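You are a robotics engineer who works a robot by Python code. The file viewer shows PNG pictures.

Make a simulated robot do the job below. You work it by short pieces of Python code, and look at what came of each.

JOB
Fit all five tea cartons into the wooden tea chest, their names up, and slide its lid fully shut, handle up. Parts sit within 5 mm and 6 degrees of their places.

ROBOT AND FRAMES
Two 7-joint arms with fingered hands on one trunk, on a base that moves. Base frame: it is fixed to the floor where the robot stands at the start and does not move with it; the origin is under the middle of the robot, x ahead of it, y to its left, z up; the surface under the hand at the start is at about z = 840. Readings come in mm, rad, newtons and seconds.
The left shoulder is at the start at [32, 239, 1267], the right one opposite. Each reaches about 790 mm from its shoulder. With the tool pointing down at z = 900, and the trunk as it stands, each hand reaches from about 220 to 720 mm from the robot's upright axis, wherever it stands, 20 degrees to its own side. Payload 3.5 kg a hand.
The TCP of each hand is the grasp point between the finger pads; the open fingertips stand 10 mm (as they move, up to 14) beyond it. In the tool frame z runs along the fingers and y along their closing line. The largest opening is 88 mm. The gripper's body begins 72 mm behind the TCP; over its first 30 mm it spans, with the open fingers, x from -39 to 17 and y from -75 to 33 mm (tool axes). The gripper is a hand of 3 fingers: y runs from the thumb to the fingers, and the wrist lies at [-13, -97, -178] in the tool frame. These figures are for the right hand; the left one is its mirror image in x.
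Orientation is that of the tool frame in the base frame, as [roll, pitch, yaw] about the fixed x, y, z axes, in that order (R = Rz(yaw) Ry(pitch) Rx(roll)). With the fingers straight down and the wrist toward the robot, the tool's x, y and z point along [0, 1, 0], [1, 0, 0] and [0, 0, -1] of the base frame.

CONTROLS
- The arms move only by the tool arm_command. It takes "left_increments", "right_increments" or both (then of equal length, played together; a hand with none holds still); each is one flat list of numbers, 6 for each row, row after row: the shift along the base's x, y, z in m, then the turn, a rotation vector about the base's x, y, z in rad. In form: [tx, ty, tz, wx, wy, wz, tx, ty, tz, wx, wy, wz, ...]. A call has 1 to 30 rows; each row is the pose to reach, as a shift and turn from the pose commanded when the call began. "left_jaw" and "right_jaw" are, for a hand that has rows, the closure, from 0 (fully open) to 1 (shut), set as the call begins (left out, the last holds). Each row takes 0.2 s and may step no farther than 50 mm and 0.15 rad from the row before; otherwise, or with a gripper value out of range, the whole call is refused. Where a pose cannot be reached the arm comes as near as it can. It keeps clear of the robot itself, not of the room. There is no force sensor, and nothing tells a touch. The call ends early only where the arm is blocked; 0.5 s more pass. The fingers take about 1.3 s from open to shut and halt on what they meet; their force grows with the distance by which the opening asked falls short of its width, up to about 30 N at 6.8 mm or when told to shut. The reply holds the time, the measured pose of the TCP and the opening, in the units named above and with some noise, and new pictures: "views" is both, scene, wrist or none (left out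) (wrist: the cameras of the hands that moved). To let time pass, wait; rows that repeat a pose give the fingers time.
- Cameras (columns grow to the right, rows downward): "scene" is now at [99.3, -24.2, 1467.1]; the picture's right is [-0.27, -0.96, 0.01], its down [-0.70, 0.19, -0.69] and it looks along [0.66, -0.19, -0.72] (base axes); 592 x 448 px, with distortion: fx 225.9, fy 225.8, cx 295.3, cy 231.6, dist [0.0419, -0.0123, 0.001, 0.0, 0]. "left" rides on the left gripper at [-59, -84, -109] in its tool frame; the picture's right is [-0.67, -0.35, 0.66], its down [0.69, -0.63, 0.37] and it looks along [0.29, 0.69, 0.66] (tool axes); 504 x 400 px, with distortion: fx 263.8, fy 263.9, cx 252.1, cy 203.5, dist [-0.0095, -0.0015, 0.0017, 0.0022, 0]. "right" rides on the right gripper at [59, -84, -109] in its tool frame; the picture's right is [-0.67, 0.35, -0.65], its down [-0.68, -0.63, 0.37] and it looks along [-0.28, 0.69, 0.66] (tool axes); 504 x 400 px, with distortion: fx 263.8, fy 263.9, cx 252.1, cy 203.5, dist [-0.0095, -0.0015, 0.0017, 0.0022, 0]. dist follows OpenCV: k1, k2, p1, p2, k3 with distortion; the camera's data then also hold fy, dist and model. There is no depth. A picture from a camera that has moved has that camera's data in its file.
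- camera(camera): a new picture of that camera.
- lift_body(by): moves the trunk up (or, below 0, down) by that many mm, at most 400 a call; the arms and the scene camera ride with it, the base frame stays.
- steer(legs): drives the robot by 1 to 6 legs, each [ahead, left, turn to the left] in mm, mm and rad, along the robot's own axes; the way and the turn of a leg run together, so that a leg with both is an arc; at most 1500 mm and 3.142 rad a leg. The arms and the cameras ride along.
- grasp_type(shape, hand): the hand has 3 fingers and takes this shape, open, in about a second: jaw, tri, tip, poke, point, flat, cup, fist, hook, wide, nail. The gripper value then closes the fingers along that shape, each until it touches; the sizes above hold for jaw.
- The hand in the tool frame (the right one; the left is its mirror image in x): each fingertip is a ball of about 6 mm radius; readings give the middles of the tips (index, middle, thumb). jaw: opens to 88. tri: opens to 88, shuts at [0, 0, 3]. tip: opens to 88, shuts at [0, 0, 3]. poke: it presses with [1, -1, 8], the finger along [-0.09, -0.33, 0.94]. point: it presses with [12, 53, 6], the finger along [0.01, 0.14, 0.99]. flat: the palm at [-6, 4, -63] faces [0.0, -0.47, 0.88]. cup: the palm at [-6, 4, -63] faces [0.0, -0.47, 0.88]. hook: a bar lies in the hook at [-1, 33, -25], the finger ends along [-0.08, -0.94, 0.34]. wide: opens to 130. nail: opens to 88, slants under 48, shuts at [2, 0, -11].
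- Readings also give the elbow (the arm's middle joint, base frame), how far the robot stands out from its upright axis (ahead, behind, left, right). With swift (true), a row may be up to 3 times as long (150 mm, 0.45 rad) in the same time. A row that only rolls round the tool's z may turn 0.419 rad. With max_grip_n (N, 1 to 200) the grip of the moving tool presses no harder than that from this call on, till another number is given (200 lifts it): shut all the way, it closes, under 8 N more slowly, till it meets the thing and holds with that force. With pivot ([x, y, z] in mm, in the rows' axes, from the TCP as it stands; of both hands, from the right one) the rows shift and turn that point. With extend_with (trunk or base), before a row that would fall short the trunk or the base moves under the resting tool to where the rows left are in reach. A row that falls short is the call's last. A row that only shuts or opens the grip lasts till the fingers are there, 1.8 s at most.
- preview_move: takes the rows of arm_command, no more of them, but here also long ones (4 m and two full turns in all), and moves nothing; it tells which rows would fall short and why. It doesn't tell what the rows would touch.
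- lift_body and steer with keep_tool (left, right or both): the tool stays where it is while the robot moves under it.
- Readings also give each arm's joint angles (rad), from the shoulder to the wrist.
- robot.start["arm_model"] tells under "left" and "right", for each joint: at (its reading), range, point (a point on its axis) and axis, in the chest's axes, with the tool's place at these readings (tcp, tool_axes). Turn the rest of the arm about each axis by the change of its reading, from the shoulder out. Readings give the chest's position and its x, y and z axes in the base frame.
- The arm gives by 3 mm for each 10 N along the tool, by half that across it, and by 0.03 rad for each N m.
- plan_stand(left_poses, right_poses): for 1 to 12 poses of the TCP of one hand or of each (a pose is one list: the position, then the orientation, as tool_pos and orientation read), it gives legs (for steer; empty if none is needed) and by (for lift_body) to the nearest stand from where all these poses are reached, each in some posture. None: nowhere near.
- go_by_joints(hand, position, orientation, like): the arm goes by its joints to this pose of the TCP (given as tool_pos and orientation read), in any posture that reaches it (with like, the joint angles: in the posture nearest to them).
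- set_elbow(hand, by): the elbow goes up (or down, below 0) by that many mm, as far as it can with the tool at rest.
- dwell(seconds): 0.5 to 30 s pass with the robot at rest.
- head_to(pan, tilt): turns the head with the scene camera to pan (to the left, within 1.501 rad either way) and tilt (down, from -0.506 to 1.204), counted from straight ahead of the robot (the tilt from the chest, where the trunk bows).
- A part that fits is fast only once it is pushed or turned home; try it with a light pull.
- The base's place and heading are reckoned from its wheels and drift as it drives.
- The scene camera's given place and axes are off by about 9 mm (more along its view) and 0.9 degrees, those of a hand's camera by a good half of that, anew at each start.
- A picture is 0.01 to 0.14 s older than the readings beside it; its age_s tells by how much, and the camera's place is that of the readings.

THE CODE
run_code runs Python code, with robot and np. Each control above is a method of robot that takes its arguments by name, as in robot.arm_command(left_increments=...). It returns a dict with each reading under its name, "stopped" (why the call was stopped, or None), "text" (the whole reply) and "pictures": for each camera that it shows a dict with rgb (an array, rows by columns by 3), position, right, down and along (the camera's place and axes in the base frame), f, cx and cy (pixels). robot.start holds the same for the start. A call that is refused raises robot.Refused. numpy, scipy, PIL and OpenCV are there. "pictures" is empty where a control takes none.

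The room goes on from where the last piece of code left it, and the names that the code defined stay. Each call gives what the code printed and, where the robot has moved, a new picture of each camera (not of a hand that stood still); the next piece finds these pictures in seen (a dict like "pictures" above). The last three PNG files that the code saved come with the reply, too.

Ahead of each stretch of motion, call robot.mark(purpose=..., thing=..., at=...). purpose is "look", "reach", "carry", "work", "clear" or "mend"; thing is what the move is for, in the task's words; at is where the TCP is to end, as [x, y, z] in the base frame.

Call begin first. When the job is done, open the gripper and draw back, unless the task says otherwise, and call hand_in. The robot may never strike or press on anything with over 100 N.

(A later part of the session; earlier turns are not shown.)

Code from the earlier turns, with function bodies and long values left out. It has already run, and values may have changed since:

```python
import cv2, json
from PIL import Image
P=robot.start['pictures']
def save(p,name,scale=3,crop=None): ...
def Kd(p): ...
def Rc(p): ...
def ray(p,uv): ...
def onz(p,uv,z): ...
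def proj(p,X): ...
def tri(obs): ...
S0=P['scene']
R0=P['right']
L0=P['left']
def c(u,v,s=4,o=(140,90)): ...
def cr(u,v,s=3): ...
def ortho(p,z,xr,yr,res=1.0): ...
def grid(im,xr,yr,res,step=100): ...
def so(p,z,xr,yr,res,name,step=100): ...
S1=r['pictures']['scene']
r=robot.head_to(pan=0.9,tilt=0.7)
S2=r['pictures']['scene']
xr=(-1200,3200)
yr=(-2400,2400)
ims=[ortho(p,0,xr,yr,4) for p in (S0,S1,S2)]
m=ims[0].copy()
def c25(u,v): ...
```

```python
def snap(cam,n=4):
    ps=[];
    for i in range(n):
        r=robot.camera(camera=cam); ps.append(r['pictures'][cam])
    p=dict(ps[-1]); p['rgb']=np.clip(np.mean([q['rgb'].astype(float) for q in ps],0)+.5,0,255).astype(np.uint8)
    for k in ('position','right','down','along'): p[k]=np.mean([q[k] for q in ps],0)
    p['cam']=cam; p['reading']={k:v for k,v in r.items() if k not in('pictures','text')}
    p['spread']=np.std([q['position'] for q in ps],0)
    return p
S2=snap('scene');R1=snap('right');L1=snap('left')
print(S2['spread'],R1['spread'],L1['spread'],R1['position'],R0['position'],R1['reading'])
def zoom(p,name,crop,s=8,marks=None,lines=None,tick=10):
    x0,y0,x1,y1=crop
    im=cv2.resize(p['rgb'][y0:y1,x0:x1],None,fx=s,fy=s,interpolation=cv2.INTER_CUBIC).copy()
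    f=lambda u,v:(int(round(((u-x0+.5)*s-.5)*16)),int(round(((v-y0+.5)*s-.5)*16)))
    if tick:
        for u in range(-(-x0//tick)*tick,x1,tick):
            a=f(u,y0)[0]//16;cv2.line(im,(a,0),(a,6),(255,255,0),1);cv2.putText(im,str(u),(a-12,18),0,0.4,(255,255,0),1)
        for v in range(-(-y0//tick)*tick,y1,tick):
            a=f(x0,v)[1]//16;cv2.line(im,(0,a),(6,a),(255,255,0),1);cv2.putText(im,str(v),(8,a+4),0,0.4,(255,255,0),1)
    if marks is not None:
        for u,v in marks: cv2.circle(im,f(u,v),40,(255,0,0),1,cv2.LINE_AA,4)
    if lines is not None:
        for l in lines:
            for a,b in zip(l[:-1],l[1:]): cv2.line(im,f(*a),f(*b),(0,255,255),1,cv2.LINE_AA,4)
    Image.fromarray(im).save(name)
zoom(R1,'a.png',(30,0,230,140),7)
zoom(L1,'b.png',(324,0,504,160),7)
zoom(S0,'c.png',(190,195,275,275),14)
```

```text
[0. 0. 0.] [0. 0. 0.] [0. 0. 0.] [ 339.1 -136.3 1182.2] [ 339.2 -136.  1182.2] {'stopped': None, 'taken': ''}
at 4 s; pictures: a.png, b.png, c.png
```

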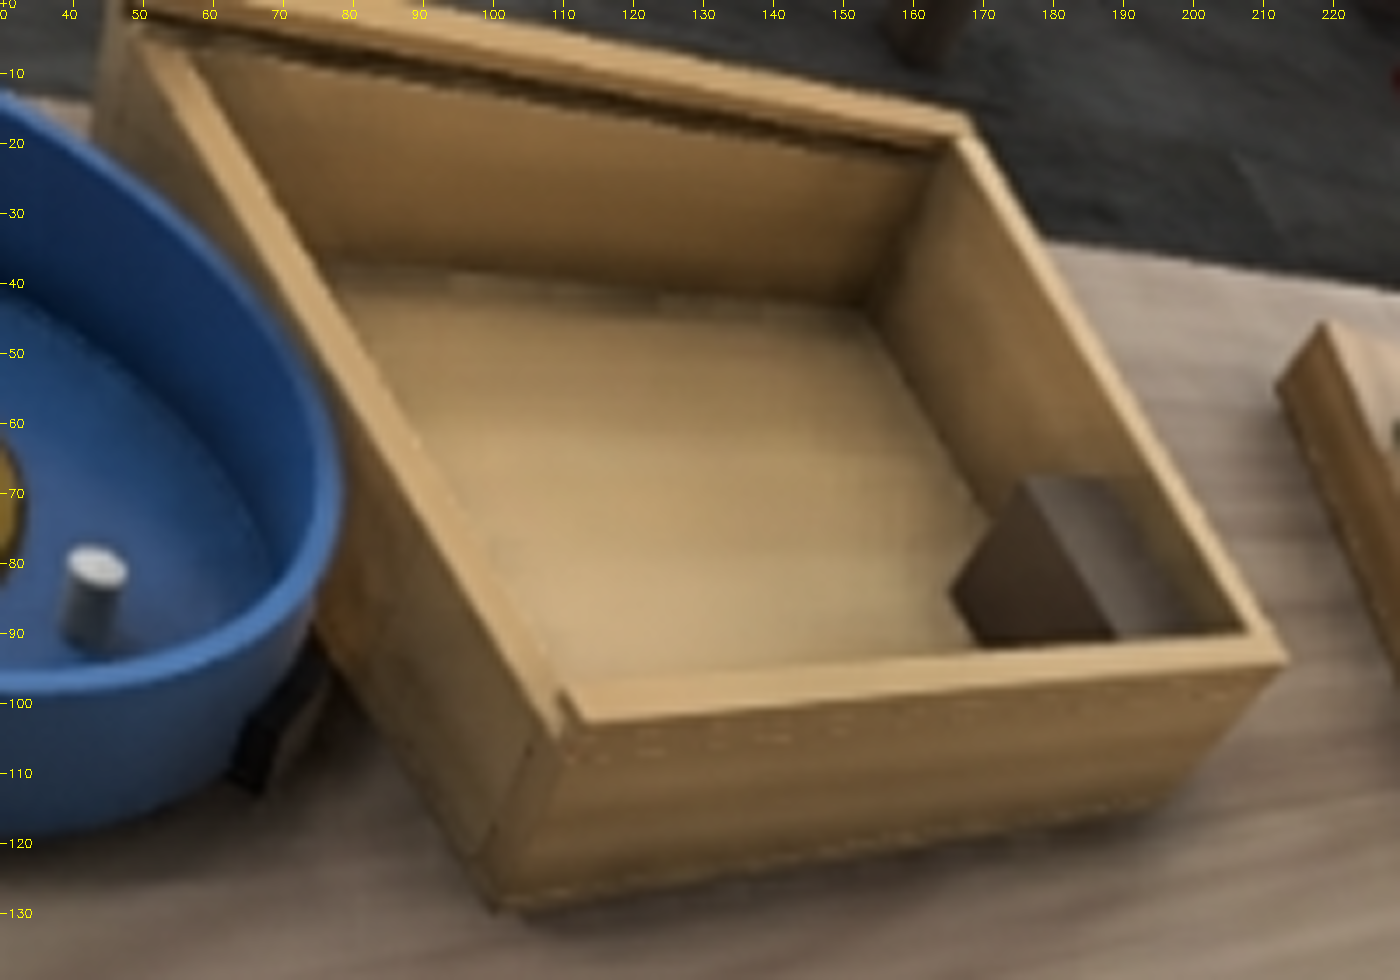

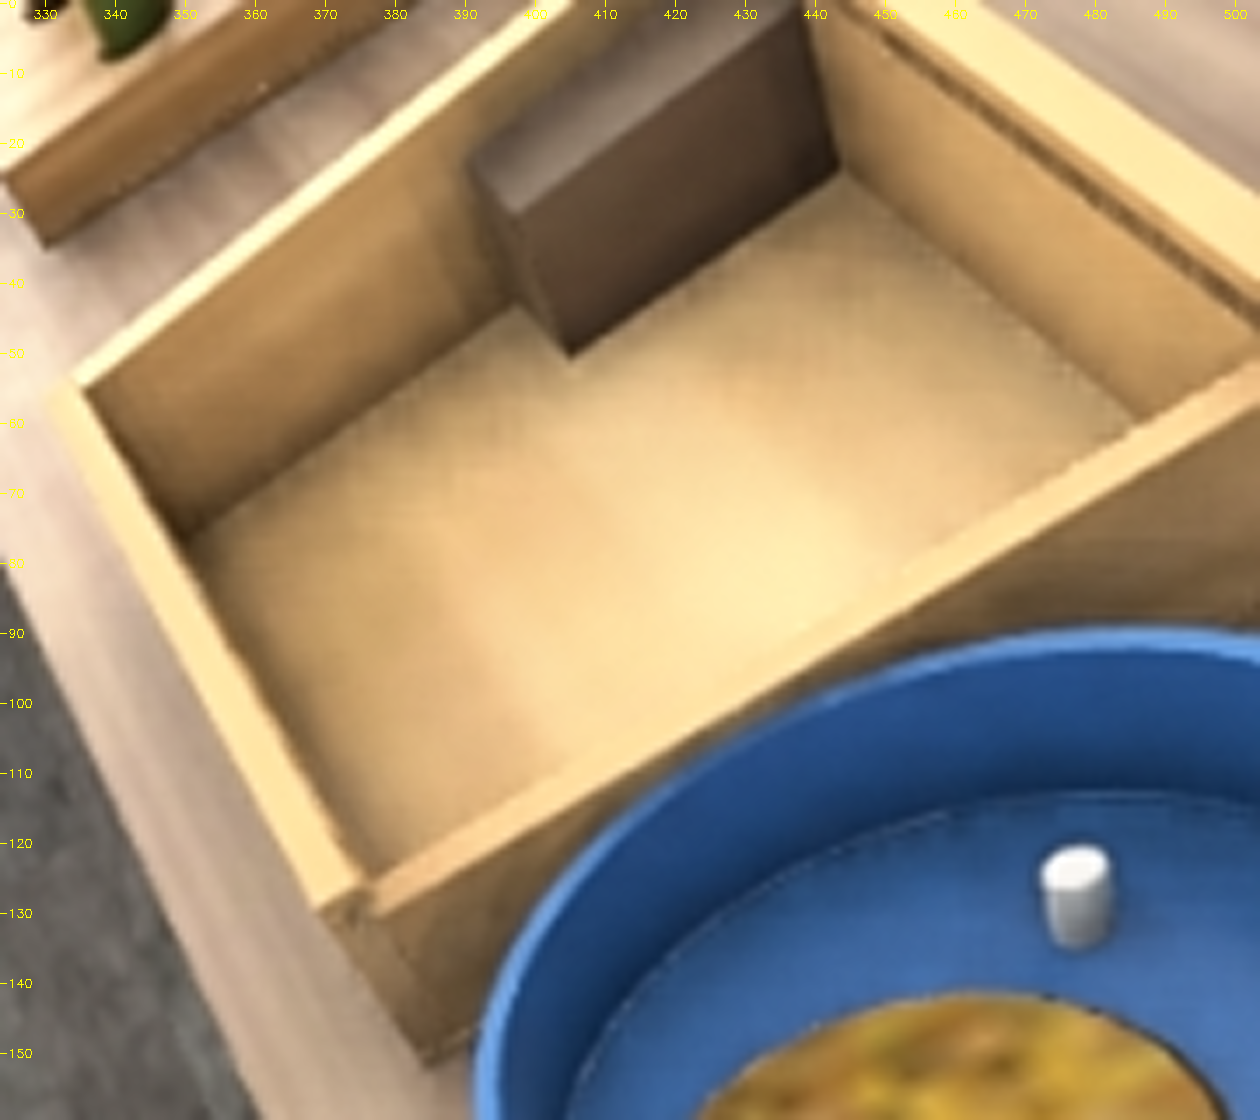

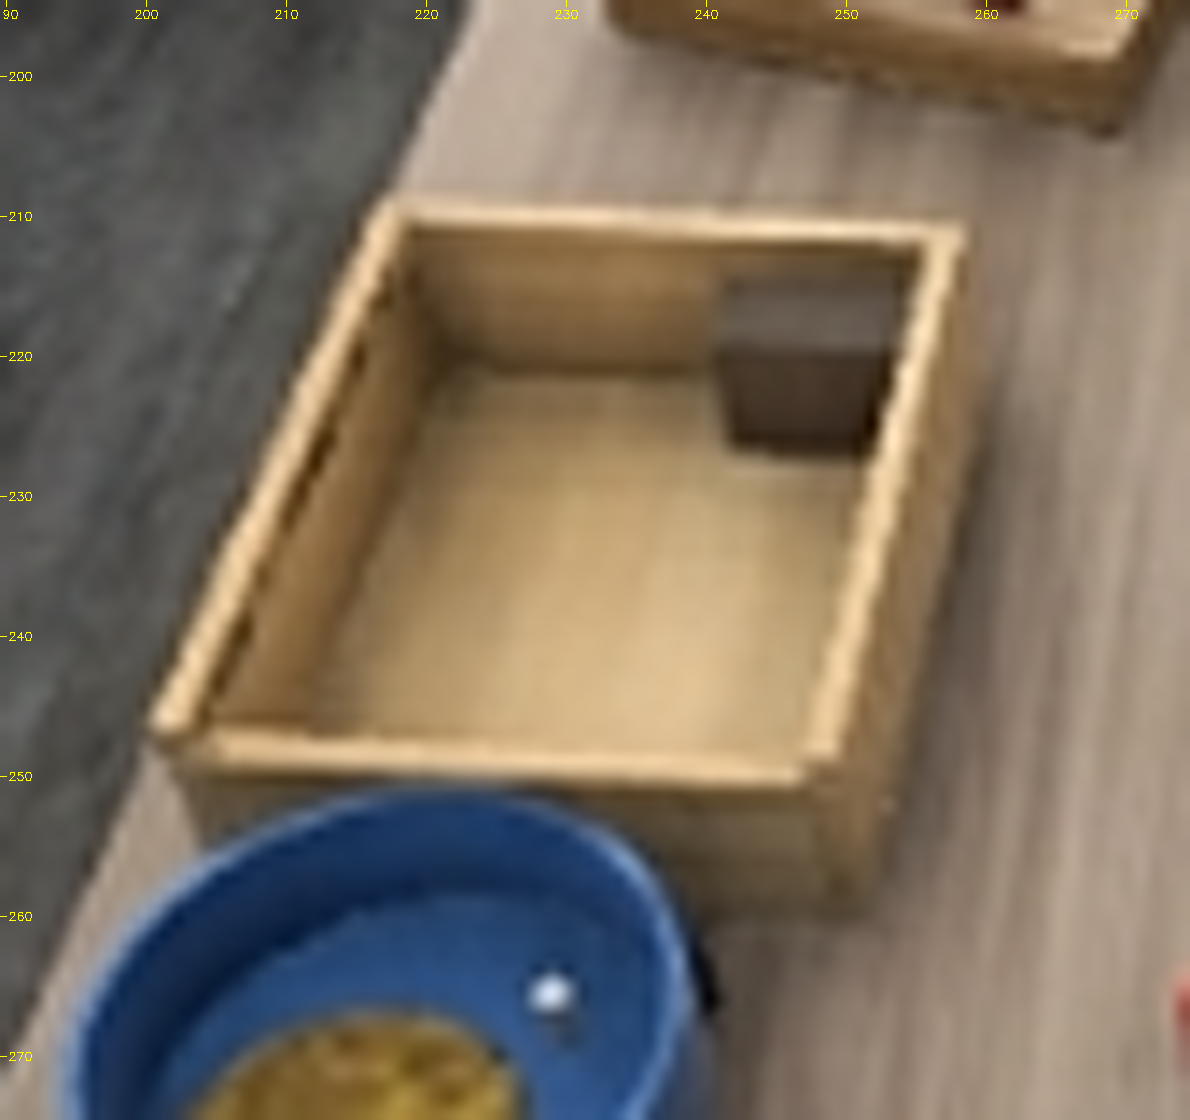

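```python
from scipy.spatial.transform import Rotation as Rot
from scipy.optimize import least_squares
def Rrpy(o): return Rot.from_euler('xyz',o).as_matrix()
st=r  # last readings
def tips(rd,h):
    return np.array(rd[h+'_tool_pos'])+np.array(rd[h+'_fingertips'])@Rrpy(rd[h+'_orientation']).T
RD1={k:v for k,v in r.items() if k not in('pictures','text')}
print(proj(R1,tips(RD1,'right')),proj(L1,tips(RD1,'left')))
zoom(R1,'a.png',(160,160,320,380),6,marks=proj(R1,tips(RD1,'right')))
zoom(L1,'b.png',(190,160,350,390),6,marks=proj(L1,tips(RD1,'left')))
zoom(S0,'c.png',(70,200,350,310),6,marks=np.r_[proj(S0,tips(robot.start,'left')),proj(S0,tips(robot.start,'right'))])
```

```text
[[266.7 197. ]
 [278.8 211.4]
 [204.9 346.1]] [[238.2 192.7]
 [227.1 208. ]
 [301.8 339.7]]
at 4 s; pictures: a.png, b.png, c.png
```

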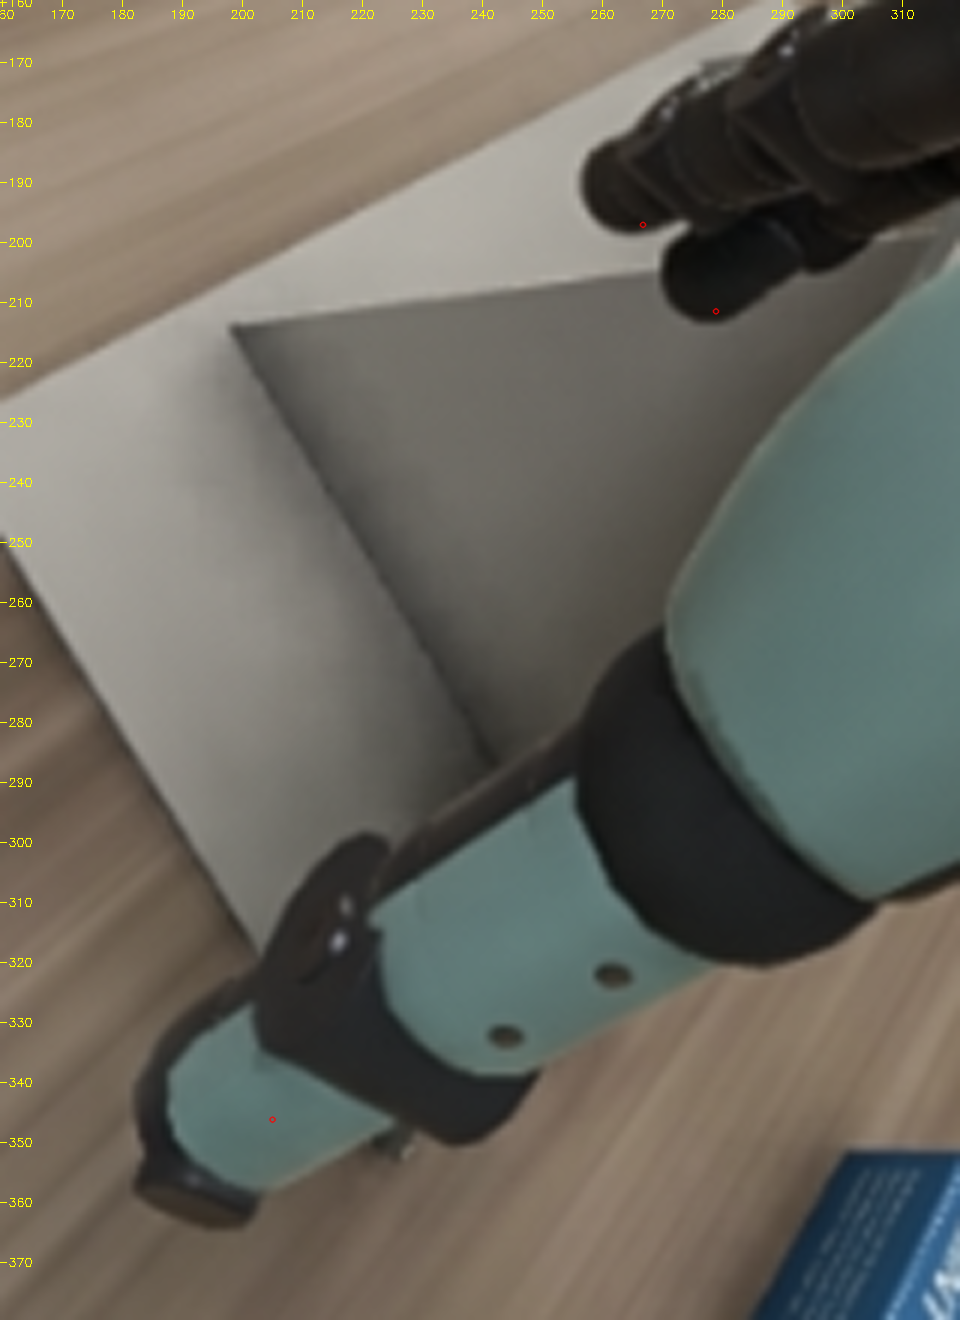

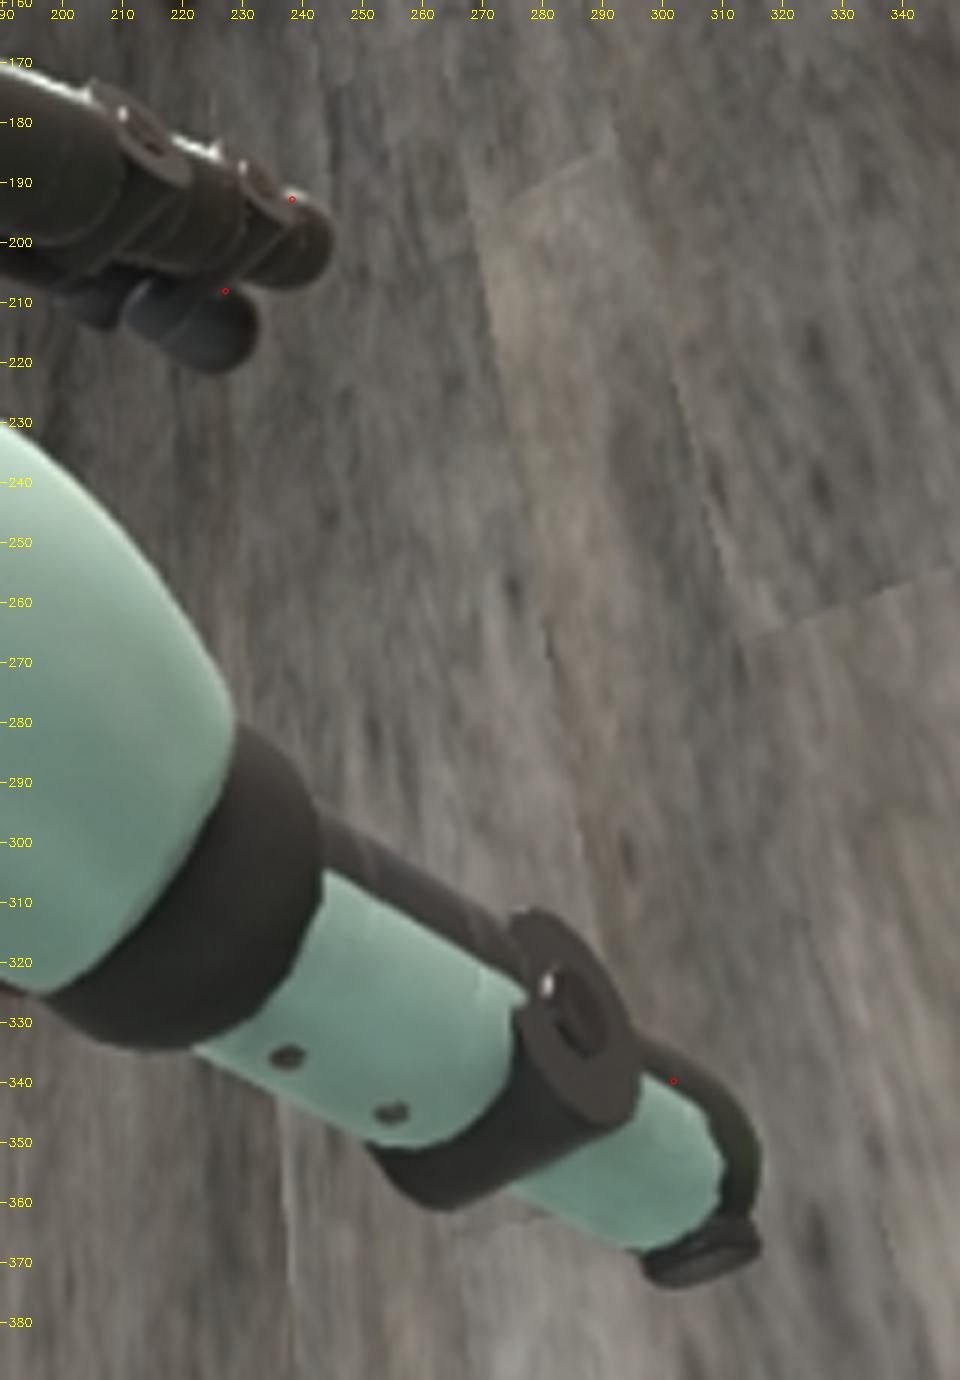

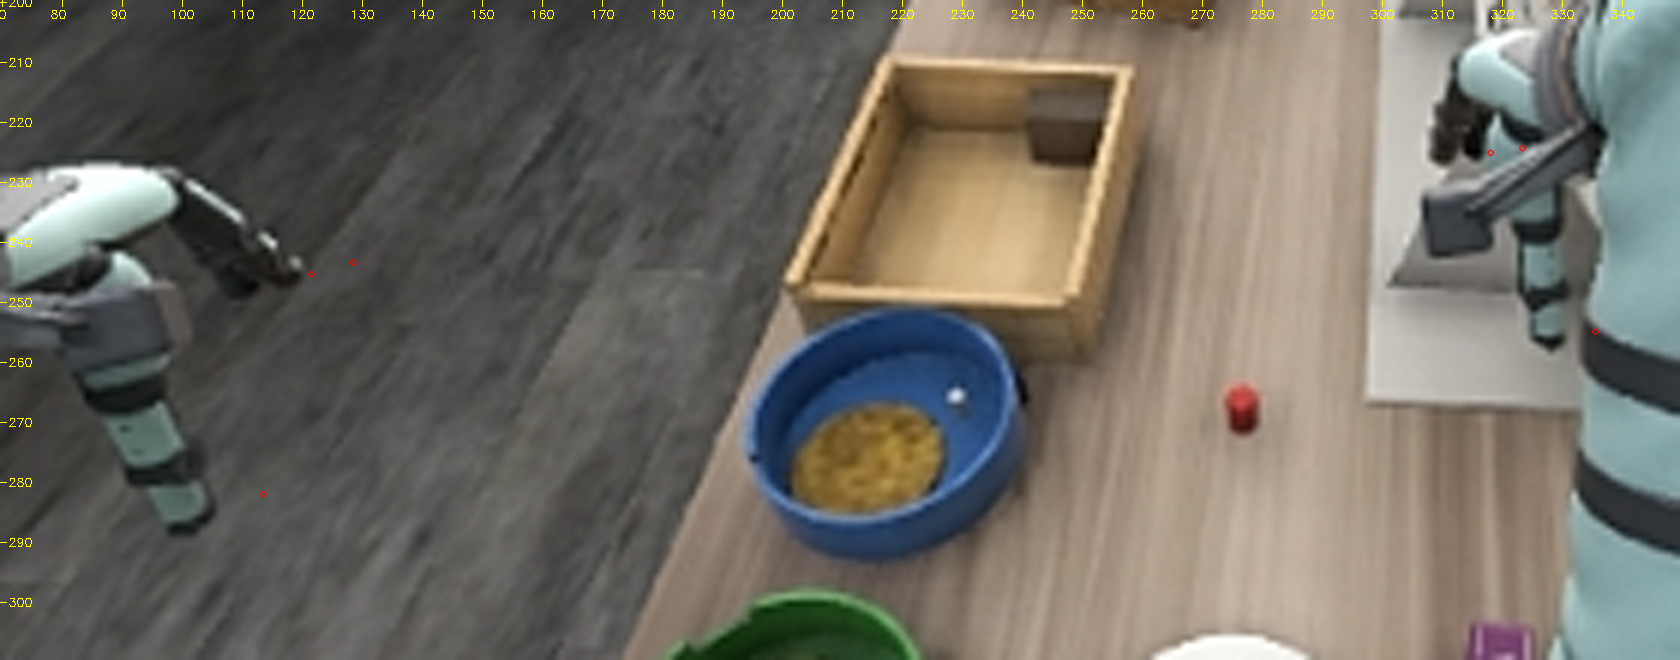

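```python
def Rz(a): return np.array([[np.cos(a),-np.sin(a),0],[np.sin(a),np.cos(a),0],[0,0,1.]])
PAR={};PRI={};OBS=[];V={}
def par(n,v,s=None):
    PAR[n]=np.atleast_1d(np.array(v,float)).copy()
    PRI[n]=(PAR[n].copy(),np.broadcast_to(np.array(1e4 if s is None else s,float),PAR[n].shape).copy())
par('scene',np.zeros(6),[7,7,10,.012,.012,.012])
par('left',np.zeros(6),[4,4,5,.007,.007,.007]);par('right',np.zeros(6),[4,4,5,.007,.007,.007])
STAND=0
def addview(n,p,cam,stand=None,rd=None):
    q=dict(p);q['cam']=cam;q['stand']=STAND if stand is None else stand;q['R0']=Rc(p);q['rd']=rd;q['name']=n;V[n]=q;return q
def s2w(k,Q=None):
    # odometry frame at stand k -> world (stand 0):  X_w = R X + t
    Q=PAR if Q is None else Q
    if k==0: return np.eye(3),np.zeros(3)
    d=Q['st%d'%k];c0=STC[k];R=Rz(d[2]);return R,c0-R@c0+np.array([d[0],d[1],0])
STC={}
def campose(v,Q=None,world=True):
    Q=PAR if Q is None else Q
    d=Q[v['cam']];R=v['R0']@Rot.from_rotvec(d[3:]).as_matrix();o=v['position']+v['R0']@d[:3]
    if world:
        A,t=s2w(v['stand'],Q);R=A@R;o=A@o+t
    return R,o
def cal(v,world=True):
    if isinstance(v,str): v=V[v]
    R,o=campose(v,None,world);q=dict(v);q['position']=o;q['right'],q['down'],q['along']=R.T;return q
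def und(v,uv):
    K,d=Kd(v);return cv2.undistortPointsIter(np.array(uv,float).reshape(-1,1,2),K,d,None,None,(3,50,1e-9)).reshape(-1,2)
def obs(vn,fn,uv,s=0.6,tag='',world=True):
    OBS.append(dict(k='p',v=vn,fn=fn,n=und(V[vn],uv)[0],s=s,tag=tag,world=world))
def obsl(vn,fn,uvs,s=0.6,tag='',world=True):
    OBS.append(dict(k='l',v=vn,fn=fn,n=und(V[vn],uvs),s=s,tag=tag,world=world))
def res1(o,Q,cache):
    key=(o['v'],o['world'])
    if key not in cache: cache[key]=campose(V[o['v']],Q,o['world'])
    R,c_=cache[key];f=V[o['v']]['f']
    Y=(o['fn'](Q)-c_)@R
    if o['k']=='p': return (Y[:2]/Y[2]-o['n'])*f
    l=np.cross(Y[0],Y[1]);l=l/np.hypot(l[0],l[1]);return (o['n']@l[:2]+l[2])*f
EXTRA=[]
def solve(free=None,show=1.5,use=None,quiet=False):
    names=[n for n in PAR if free is None or n in free]
    O=[o for o in OBS if use is None or use(o)]
    def un(x):
        Q=dict(PAR);i=0
        for n in names: k=len(PAR[n]);Q[n]=x[i:i+k];i+=k
        return Q
    def F(x):
        Q=un(x);cache={}
        rr=np.concatenate([res1(o,Q,cache)/o['s'] for o in O])
        rr=np.sign(rr)*np.sqrt(2*4*(np.sqrt(1+rr**2/4)-1))
        return np.concatenate([rr]+[(Q[n]-PRI[n][0])/PRI[n][1] for n in names]+[np.atleast_1d(e(Q)) for e in EXTRA])
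    x0=np.concatenate([PAR[n] for n in names])
    s=least_squares(F,x0,x_scale='jac',max_nfev=40)
    Q=un(s.x);sd=np.sqrt(np.diag(np.linalg.pinv(s.jac.T@s.jac,hermitian=True,rcond=1e-18)));SD.update({n:un(sd)[n] for n in names})
    for n in names: PAR[n]=Q[n].copy()
    cache={}
    if not quiet:
        for o in O:
            e=res1(o,PAR,cache)
            if np.abs(e).max()>show: print('  res',o['v'],o['tag'],np.round(e,1) if len(e)<5 else (round(e.mean(),2),round(e.std(),2)))
        print('cost',round(2*s.cost,1),'n',len(s.fun)-len(x0))
SD={}
def pp(*ns):
    for n in ns: print(n,np.array2string(PAR[n],precision=4 if n in('left','right','scene') else 3,max_line_width=200),'+-',np.array2string(SD.get(n,np.zeros(1)),precision=3,max_line_width=200))
RD0={k:v for k,v in robot.start.items() if k not in('pictures','text')}
addview('S0',S0,'scene',0,RD0);addview('S1',S1,'scene',0,RD1);addview('S2',S2,'scene',0,RD1);addview('R1',R1,'right',0,RD1);addview('L1',L1,'left',0,RD1)
par('zt',840,5)
par('ch',[700,35,-0.3]);par('chd',[195,155,62,7,6,50,7],[50,50,20,3,3,20,3]) # L W H wall floor lowwall endwall
par('blk',[30,60,40],[20,20,20])
def chp(a,b,z,Q=None):
    Q=PAR if Q is None else Q
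    c_=Q['ch'];return Rz(c_[2])@np.array([a,b,z])+np.array([c_[0],c_[1],Q['zt'][0]])
def CP(name):
    def f(Q):
        L,W,H,t,fl,hl,te=Q['chd'];ba,bb,bh=Q['blk']
        a=L/2-te;b=W/2-t
        d=dict(NRt=(-L/2,-W/2,H),FRt=(L/2,-W/2,H),FLt=(L/2,W/2,H),NLt=(-L/2,W/2,H),NRb=(-L/2,-W/2,0),FRb=(L/2,-W/2,0),NLb=(-L/2,W/2,0),FLb=(L/2,W/2,0),
          FLi=(a,b,fl),NLi=(-a,b,fl),NRi=(-a,-b,fl),FRi=(a,-b,fl),bNLb=(a-ba,-b+bb,fl),bNLt=(a-ba,-b+bb,fl+bh),bFLt=(a,-b+bb,fl+bh),bFLb=(a,-b+bb,fl),bNRb=(a-ba,-b,fl),bNRt=(a-ba,-b,fl+bh),
          lNL=(-L/2,b,hl),lNR=(-L/2,-b,hl),lNLi=(-a,b,hl),lNRi=(-a,-b,hl),FLti=(a,W/2,H),FRti=(a,-W/2,H))
        if isinstance(name,str): return chp(*d[name],Q)
        return np.array([chp(*d[n],Q) for n in name])
    return f
def zc(x0,y0,s): return lambda x,y:(x0+(x+.5)/s-.5,y0+(y+.5)/s-.5)
z=zc(30,0,7)
for n,q in dict(NRt=(585,723),FRt=(1290,660),FLt=(967,118),NRb=(493,912),FRb=(1165,805),FLi=(868,308),bNLb=(948,592),bNLt=(1023,478),bFLt=(1112,478)).items(): obs('R1',CP(n),z(*q),tag=n)
obsl('R1',CP(('lNL','lNR')),[z(140,45),z(555,738)],tag='low');obsl('R1',CP(('lNLi','lNRi')),[z(190,55),z(545,665)],tag='lowi')
obsl('R1',CP(('FLti','FRti')),[z(955,145),z(1245,630)],tag='fari')
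z=zc(324,0,7)
for n,q in dict(FLt=(45,398),NLt=(316,908),NLb=(428,1065),FLi=(188,543),bNLb=(571,358),bNLt=(518,213),bFLt=(466,160),bNRb=(842,168),bFLb=(517,303)).items(): obs('L1',CP(n),z(*q),tag=n,s=.6 if n!='FLt' else 1.5)
obsl('L1',CP(('lNL','lNR')),[z(378,912),z(1250,405)],tag='low');obsl('L1',CP(('lNLi','lNRi')),[z(380,880),z(1250,362)],tag='lowi')
obsl('L1',CP(('FLti','FRti')),[z(85,388),z(570,5)],tag='fari');obsl('L1',CP(('FLt','FRt')),[z(80,370),z(535,3)],tag='faro');obsl('L1',CP(('NRt','FRt')),[z(985,3),z(1255,192)],tag='ro')
z=zc(190,195,14)
for n,q in dict(FLt=(385,200),NLt=(150,725),FRt=(968,228),NRt=(838,758),NRb=(868,908),FLi=(440,368),bNLb=(730,450),bNLt=(722,345)).items(): obs('S0',CP(n),z(*q),tag=n)
z=zc(400,250,8)
for n,q in dict(NLt=(300,308),FLt=(690,170),FRt=(1150,520),NRt=(722,725),NRb=(630,800),bNLb=(785,470),bNLt=(845,418),bFLt=(893,393),FLi=(632,272)).items(): obs('S2',CP(n),z(*q),tag=n)
def tipobs(vn,h,i,uv,s=.7):
    X=tips(V[vn]['rd'],h)[i];obs(vn,lambda Q,X=X:X,uv,s,tag='tip%s%d'%(h,i),world=False)
tipobs('R1','right',0,(264.6,190.7));tipobs('R1','right',1,(277.8,205.5));tipobs('R1','right',2,(196,346),4)
tipobs('L1','left',0,(237.3,199.8));tipobs('L1','left',1,(225,214));tipobs('L1','left',2,(303,355),4)
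tipobs('S0','left',0,(117.8,245.2),1);tipobs('S0','left',1,(110,247.3),1);tipobs('S0','left',2,(101.5,285),1.5)
tipobs('S0','right',0,(310,225),1);tipobs('S0','right',2,(327.7,255.5),1.5)
def toolpt(vn,h,pn):
    rd=V[vn]['rd'];R=Rrpy(rd[h+'_orientation']);t=np.array(rd[h+'_tool_pos']);m=np.array([1,1,1.]) if h=='right' else np.array([-1,1,1.])
    return lambda Q:R@(Q[pn]*m)+t
par('dot1',[3,-55,-30],10);par('dot2',[3,-55,-22],10)
obs('R1',toolpt('R1','right','dot1'),(261.7,322.2),.5,'dot1',False);obs('R1',toolpt('R1','right','dot2'),(243.8,332.3),.5,'dot2',False)
obs('L1',toolpt('L1','left','dot1'),(237.5,335.8),.5,'dot1',False);obs('L1',toolpt('L1','left','dot2'),(254.8,345),.5,'dot2',False)
def pt(n,ob,z=None,s=.6):
    if n not in PAR:
        par(n,tri([(cal(v),np.array(uv)) for v,uv in ob])[0] if z is None else onz(cal(ob[0][0]),ob[0][1],z))
    for v,uv in ob: obs(v,lambda Q,n=n:Q[n],uv,s,n)
pt('pin',[('R1',zc(30,0,7)(97,567)),('L1',zc(324,0,7)(1076,868)),('S0',zc(190,195,14)(552,993)),('S2',zc(400,250,8)(385,637))])
pt('rackb',[('R1',zc(30,0,7)(1275,388)),('L1',zc(324,0,7)(47,248)),('S2',zc(400,250,8)(922,180))])
pt('signc',[('S0',zc(70,200,6)(1367,402)),('R1',cr(452,699)),('S1',c25(343,822)),('S2',c25(1358,1073))])
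pt('cap',[('S0',zc(70,200,6)(1242,397)),('R1',cr(349,566))])
solve();pp('scene','left','right','zt','ch','chd','blk','pin','signc','cap','rackb')
```

```text
res R1 tipright2 [ 2.2 -1.9]
  res L1 tipleft2 [-2.  -0.8]
cost 58.5 n 142
scene [ 4.197  -0.831  -1.3732 -0.0022  0.0259  0.0113] +- [2.304 2.399 1.278 0.004 0.003 0.001]
left [ 2.2265 -4.0661  3.4964  0.0015 -0.0075  0.0052] +- [0.654 0.709 1.634 0.003 0.003 0.003]
right [ 2.0877  4.1231  5.862   0.0009 -0.0026  0.0015] +- [0.733 0.661 1.61  0.003 0.004 0.002]
zt [840.736] +- [2.558]
ch [693.802   7.907  -0.344] +- [2.859 0.813 0.003]
chd [184.951 156.604  59.61    8.517   5.166  49.029   7.456] +- [1.444 0.868 0.892 0.544 1.039 1.019 0.522]
blk [27.175 55.41  40.214] +- [0.824 0.723 0.757]
pin [561.15   37.848 863.152] +- [2.17  0.828 2.512]
signc [ 512.139 -177.487  841.425] +- [3.431 1.53  5.346]
cap [ 518.541 -108.422  860.244] +- [5.178 1.216 8.751]
rackb [947.001 -16.004 839.665] +- [6.257 1.488 3.689]
at 4 s; pictures: none, as the robot has not moved
```

```python
def montage(items,name,cols=2):
    ims=[]
    for p,crop,s in items:
        zoom(V[p] if isinstance(p,str) else p,'t_.jpg',crop,s);ims.append(np.array(Image.open('t_.jpg')))
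    h=max(i.shape[0] for i in ims);w=max(i.shape[1] for i in ims);rows=-(-len(ims)//cols)
    M=np.zeros((h*rows,w*cols,3),np.uint8)
    for k,i in enumerate(ims): M[k//cols*h:k//cols*h+i.shape[0],k%cols*w:k%cols*w+i.shape[1]]=i
    Image.fromarray(M).save(name)
montage([('S0',(370,225,410,270),14),('S1',(200,225,240,270),14),('S0',(390,160,440,200),12),('S1',(180,158,230,198),12)],'a.png')
montage([('S0',(250,112,290,147),16),('S0',(302,125,342,160),16),('S1',(58,165,108,205),13),('S0',(295,298,345,370),9)],'b.png')
montage([('R1',(270,275,440,400),5),('R1',(0,340,90,400),8),('S1',(200,270,300,345),8),('S0',(365,290,430,355),10)],'c.png')
```

```text
at 4 s; pictures: a.png, b.png, c.png
```

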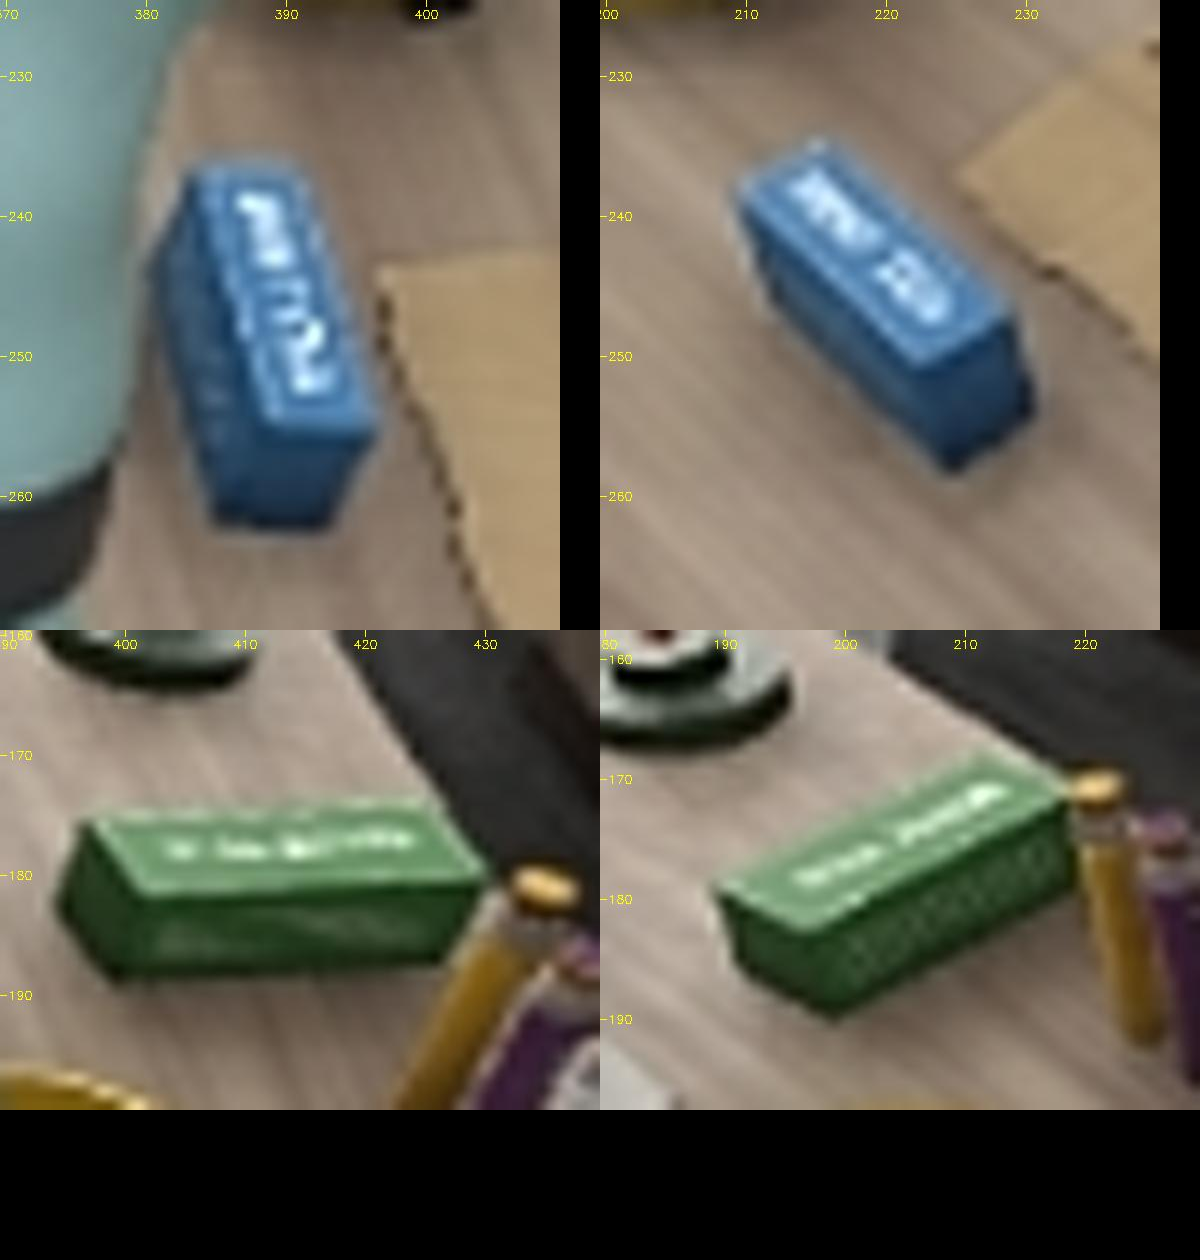

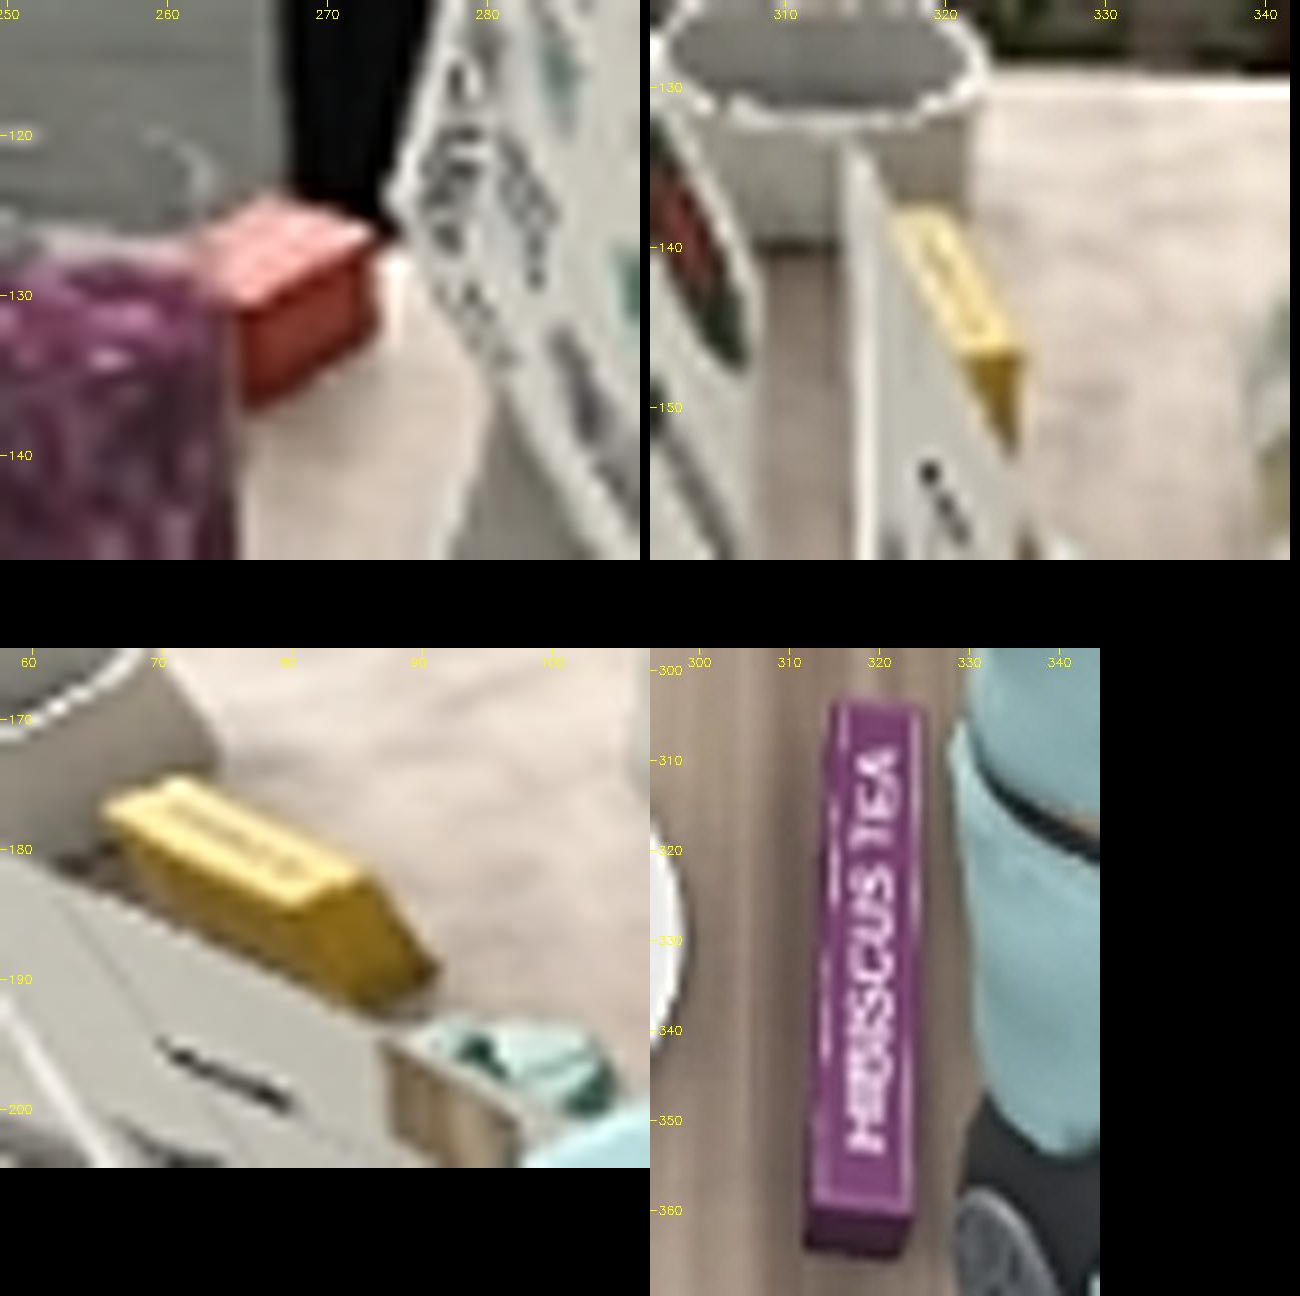

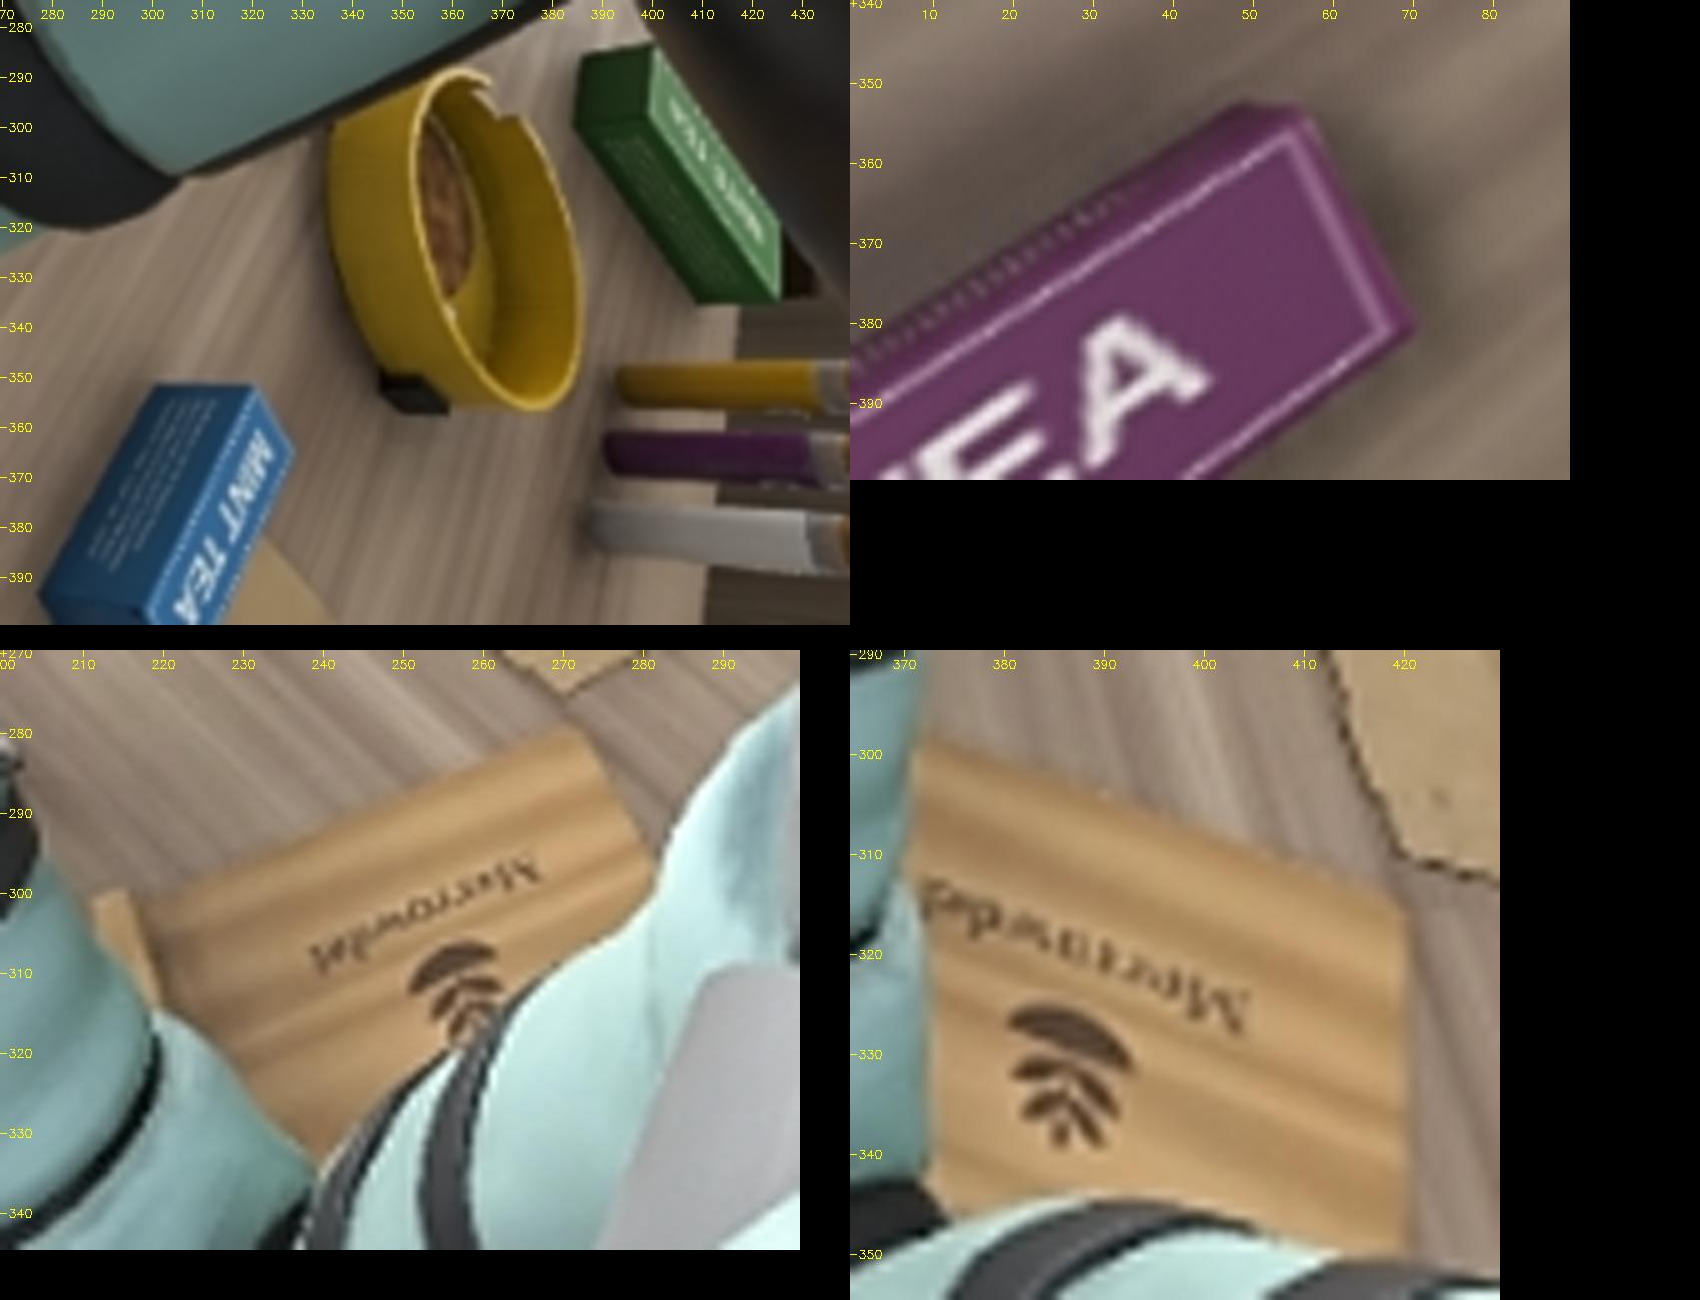

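```python
def BP(n,sx,sy,top):
    def f(Q):
        x,y,a=Q[n];l,w,h=Q[n+'_d']
        return Rz(a)@np.array([sx*l/2,sy*w/2,h*top])+np.array([x,y,Q['zt'][0]])
    return f
def zm(x0,y0,s,ox=0,oy=0): return lambda x,y:(x0+(x-ox+.5)/s-.5,y0+(y-oy+.5)/s-.5)
def boxobs(n,vn,z,d,s=.6):
    for k,q in d.items():
        obs(vn,BP(n,1 if k[0]=='F' else -1,1 if k[1]=='L' else -1,1 if k[2]=='t' else 0),z(*q),s,n+k)
for n,p0,d0 in [('blue',(490,-490,-.4),(84,28,40)),('green',(820,-830,-.3),(56,140,40)),('yellow',(1280,-550,-.3),(112,28,40)),('red',(1550,-290,-.8),(112,56,40)),('purple',(285,-165,-.35),(140,28,40))]:
    par(n,p0);par(n+'_d',d0,[40,40,5])
boxobs('blue','S0',zm(370,225,14),dict(FLt=(190,168),FRt=(298,162),NRt=(378,425),NLt=(275,428),NLb=(215,530),NRb=(330,533),FLb=(148,268)))
boxobs('blue','S1',zm(200,225,14,600),dict(FLt=(735,187),FRt=(822,138),NRt=(1015,315),NLt=(920,365),NLb=(955,475),NRb=(1035,415),FLb=(770,300)))
boxobs('blue','R1',zm(270,275,5),dict(FLb=(157,384),FLt=(255,385),FRt=(296,452),NLb=(40,592)))
boxobs('green','S0',zm(390,160,12,0,630),dict(FLt=(85,820),FRt=(430,798),NRt=(488,878),NLt=(140,897),NLb=(115,982),NRb=(440,963),FLb=(55,905)))
boxobs('green','S1',zm(180,158,12,600,630),dict(FLt=(712,885),FRt=(990,752),NRt=(1080,797),NLt=(805,930),NLb=(835,1022),FLb=(738,975)))
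boxobs('green','R1',zm(270,275,5),dict(FLb=(582,57),FLt=(655,42),NLb=(575,125),NLt=(650,115),NRb=(697,302),NRt=(780,303)))
boxobs('yellow','S1',zm(58,165,13,0,648),dict(FLt=(100,810),FRt=(185,777),NRt=(370,878),NLt=(295,910),NRb=(440,968),NLb=(365,1005)))
boxobs('yellow','S0',zm(302,125,16,650),dict(FRt=(945,207),NRt=(1025,350),NLt=(968,355)))
boxobs('red','S0',zm(250,112,16),dict(FLt=(270,200),FRt=(375,232),NRt=(245,310),FRb=(378,325),NRb=(250,412)))
boxobs('purple','S0',zm(295,298,9,650,648),dict(FLt=(835,700),FRt=(925,705),NRt=(915,1212),NLt=(812,1207),NLb=(803,1255),NRb=(900,1262)))
boxobs('purple','R1',zm(0,340,8,850),dict(FLt=(1305,112),FRt=(1415,330),FLb=(1245,100)))
solve();pp('scene','left','right','zt','ch','chd','blk')
for n in('purple','blue','green','yellow','red'): pp(n,n+'_d')
S0c=cal('S0');S1c=cal('S1');S2c=cal('S2')
zt=PAR['zt'][0]
for n,uv in [('tableNL',c(20,1143)),('tableFL',c(455,155)),('tableFR',c(1040,168)),('tableR',c(1598,1030)),('near edge',c(780,1185))]: print(n,onz(S0c,uv,zt))
z=zm(200,270,8,0,650);print('lid',onz(S1c,z(578,722),zt+5),onz(S1c,z(145,905),zt+5),onz(S1c,z(125,888),zt+20),onz(S1c,z(92,902),zt+20))
z=zm(365,290,10,850,650);print('lid',onz(S0c,z(1410,905),zt+5),onz(S0c,z(925,735),zt+5),onz(S0c,z(1410,1255),zt+5))
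```

```text
res R1 tipright2 [ 2.9 -2.4]
  res L1 tipleft2 [-2.3 -1.1]
cost 84.7 n 262
scene [ 4.2993 -1.9532 -1.2589 -0.0034  0.0257  0.0117] +- [1.349 1.829 0.929 0.003 0.002 0.001]
left [ 2.4441 -4.013   3.3656  0.0016 -0.0086  0.0056] +- [0.54  0.685 1.63  0.003 0.003 0.002]
right [ 2.0966  3.7887  5.2424 -0.0008 -0.0032  0.0029] +- [0.468 0.492 1.535 0.002 0.002 0.001]
zt [840.348] +- [2.19]
ch [694.01    8.005  -0.345] +- [2.425 0.714 0.003]
chd [185.055 156.6    59.875   8.496   5.3    49.236   7.459] +- [1.127 0.763 0.849 0.542 1.024 0.99  0.523]
blk [27.122 55.476 40.246] +- [0.815 0.694 0.739]
purple [ 286.18  -162.952   -0.406] +- [1.041 0.867 0.007]
purple_d [139.008  25.903  41.622] +- [1.033 0.604 2.171]
blue [ 479.722 -497.283   -0.363] +- [1.846 2.062 0.011]
blue_d [82.262 25.746 40.875] +- [1.114 0.837 0.982]
green [ 811.733 -839.657   -0.192] +- [3.898 4.374 0.013]
green_d [ 52.928 136.992  40.885] +- [1.581 1.776 1.025]
yellow [1274.169 -555.135   -0.116] +- [7.49  3.493 0.021]
yellow_d [112.538  23.99   38.69 ] +- [4.976 1.785 2.173]
red [1551.007 -292.803   -0.808] +- [11.655  3.479  0.065]
red_d [92.099 50.224 38.669] +- [7.653 6.245 2.824]
tableNL [322.4 255.8 840.3]
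tableFL [1650.1 -228.6  840.3]
tableFR [ 1354.4 -1155.    840.3]
tableR [ 101.1 -702.2  840.3]
near edge [ 171.7 -160.1  840.3]
lid [ 254.8 -459.9  845.3] [ 364.1 -323.3  845.3] [ 367.1 -320.3  860.3] [ 374.4 -311.1  860.3]
lid [ 254.8 -460.4  845.3] [ 338.  -355.7  845.3] [ 178.8 -399.7  845.3]
at 4 s; pictures: none, as the robot has not moved
```

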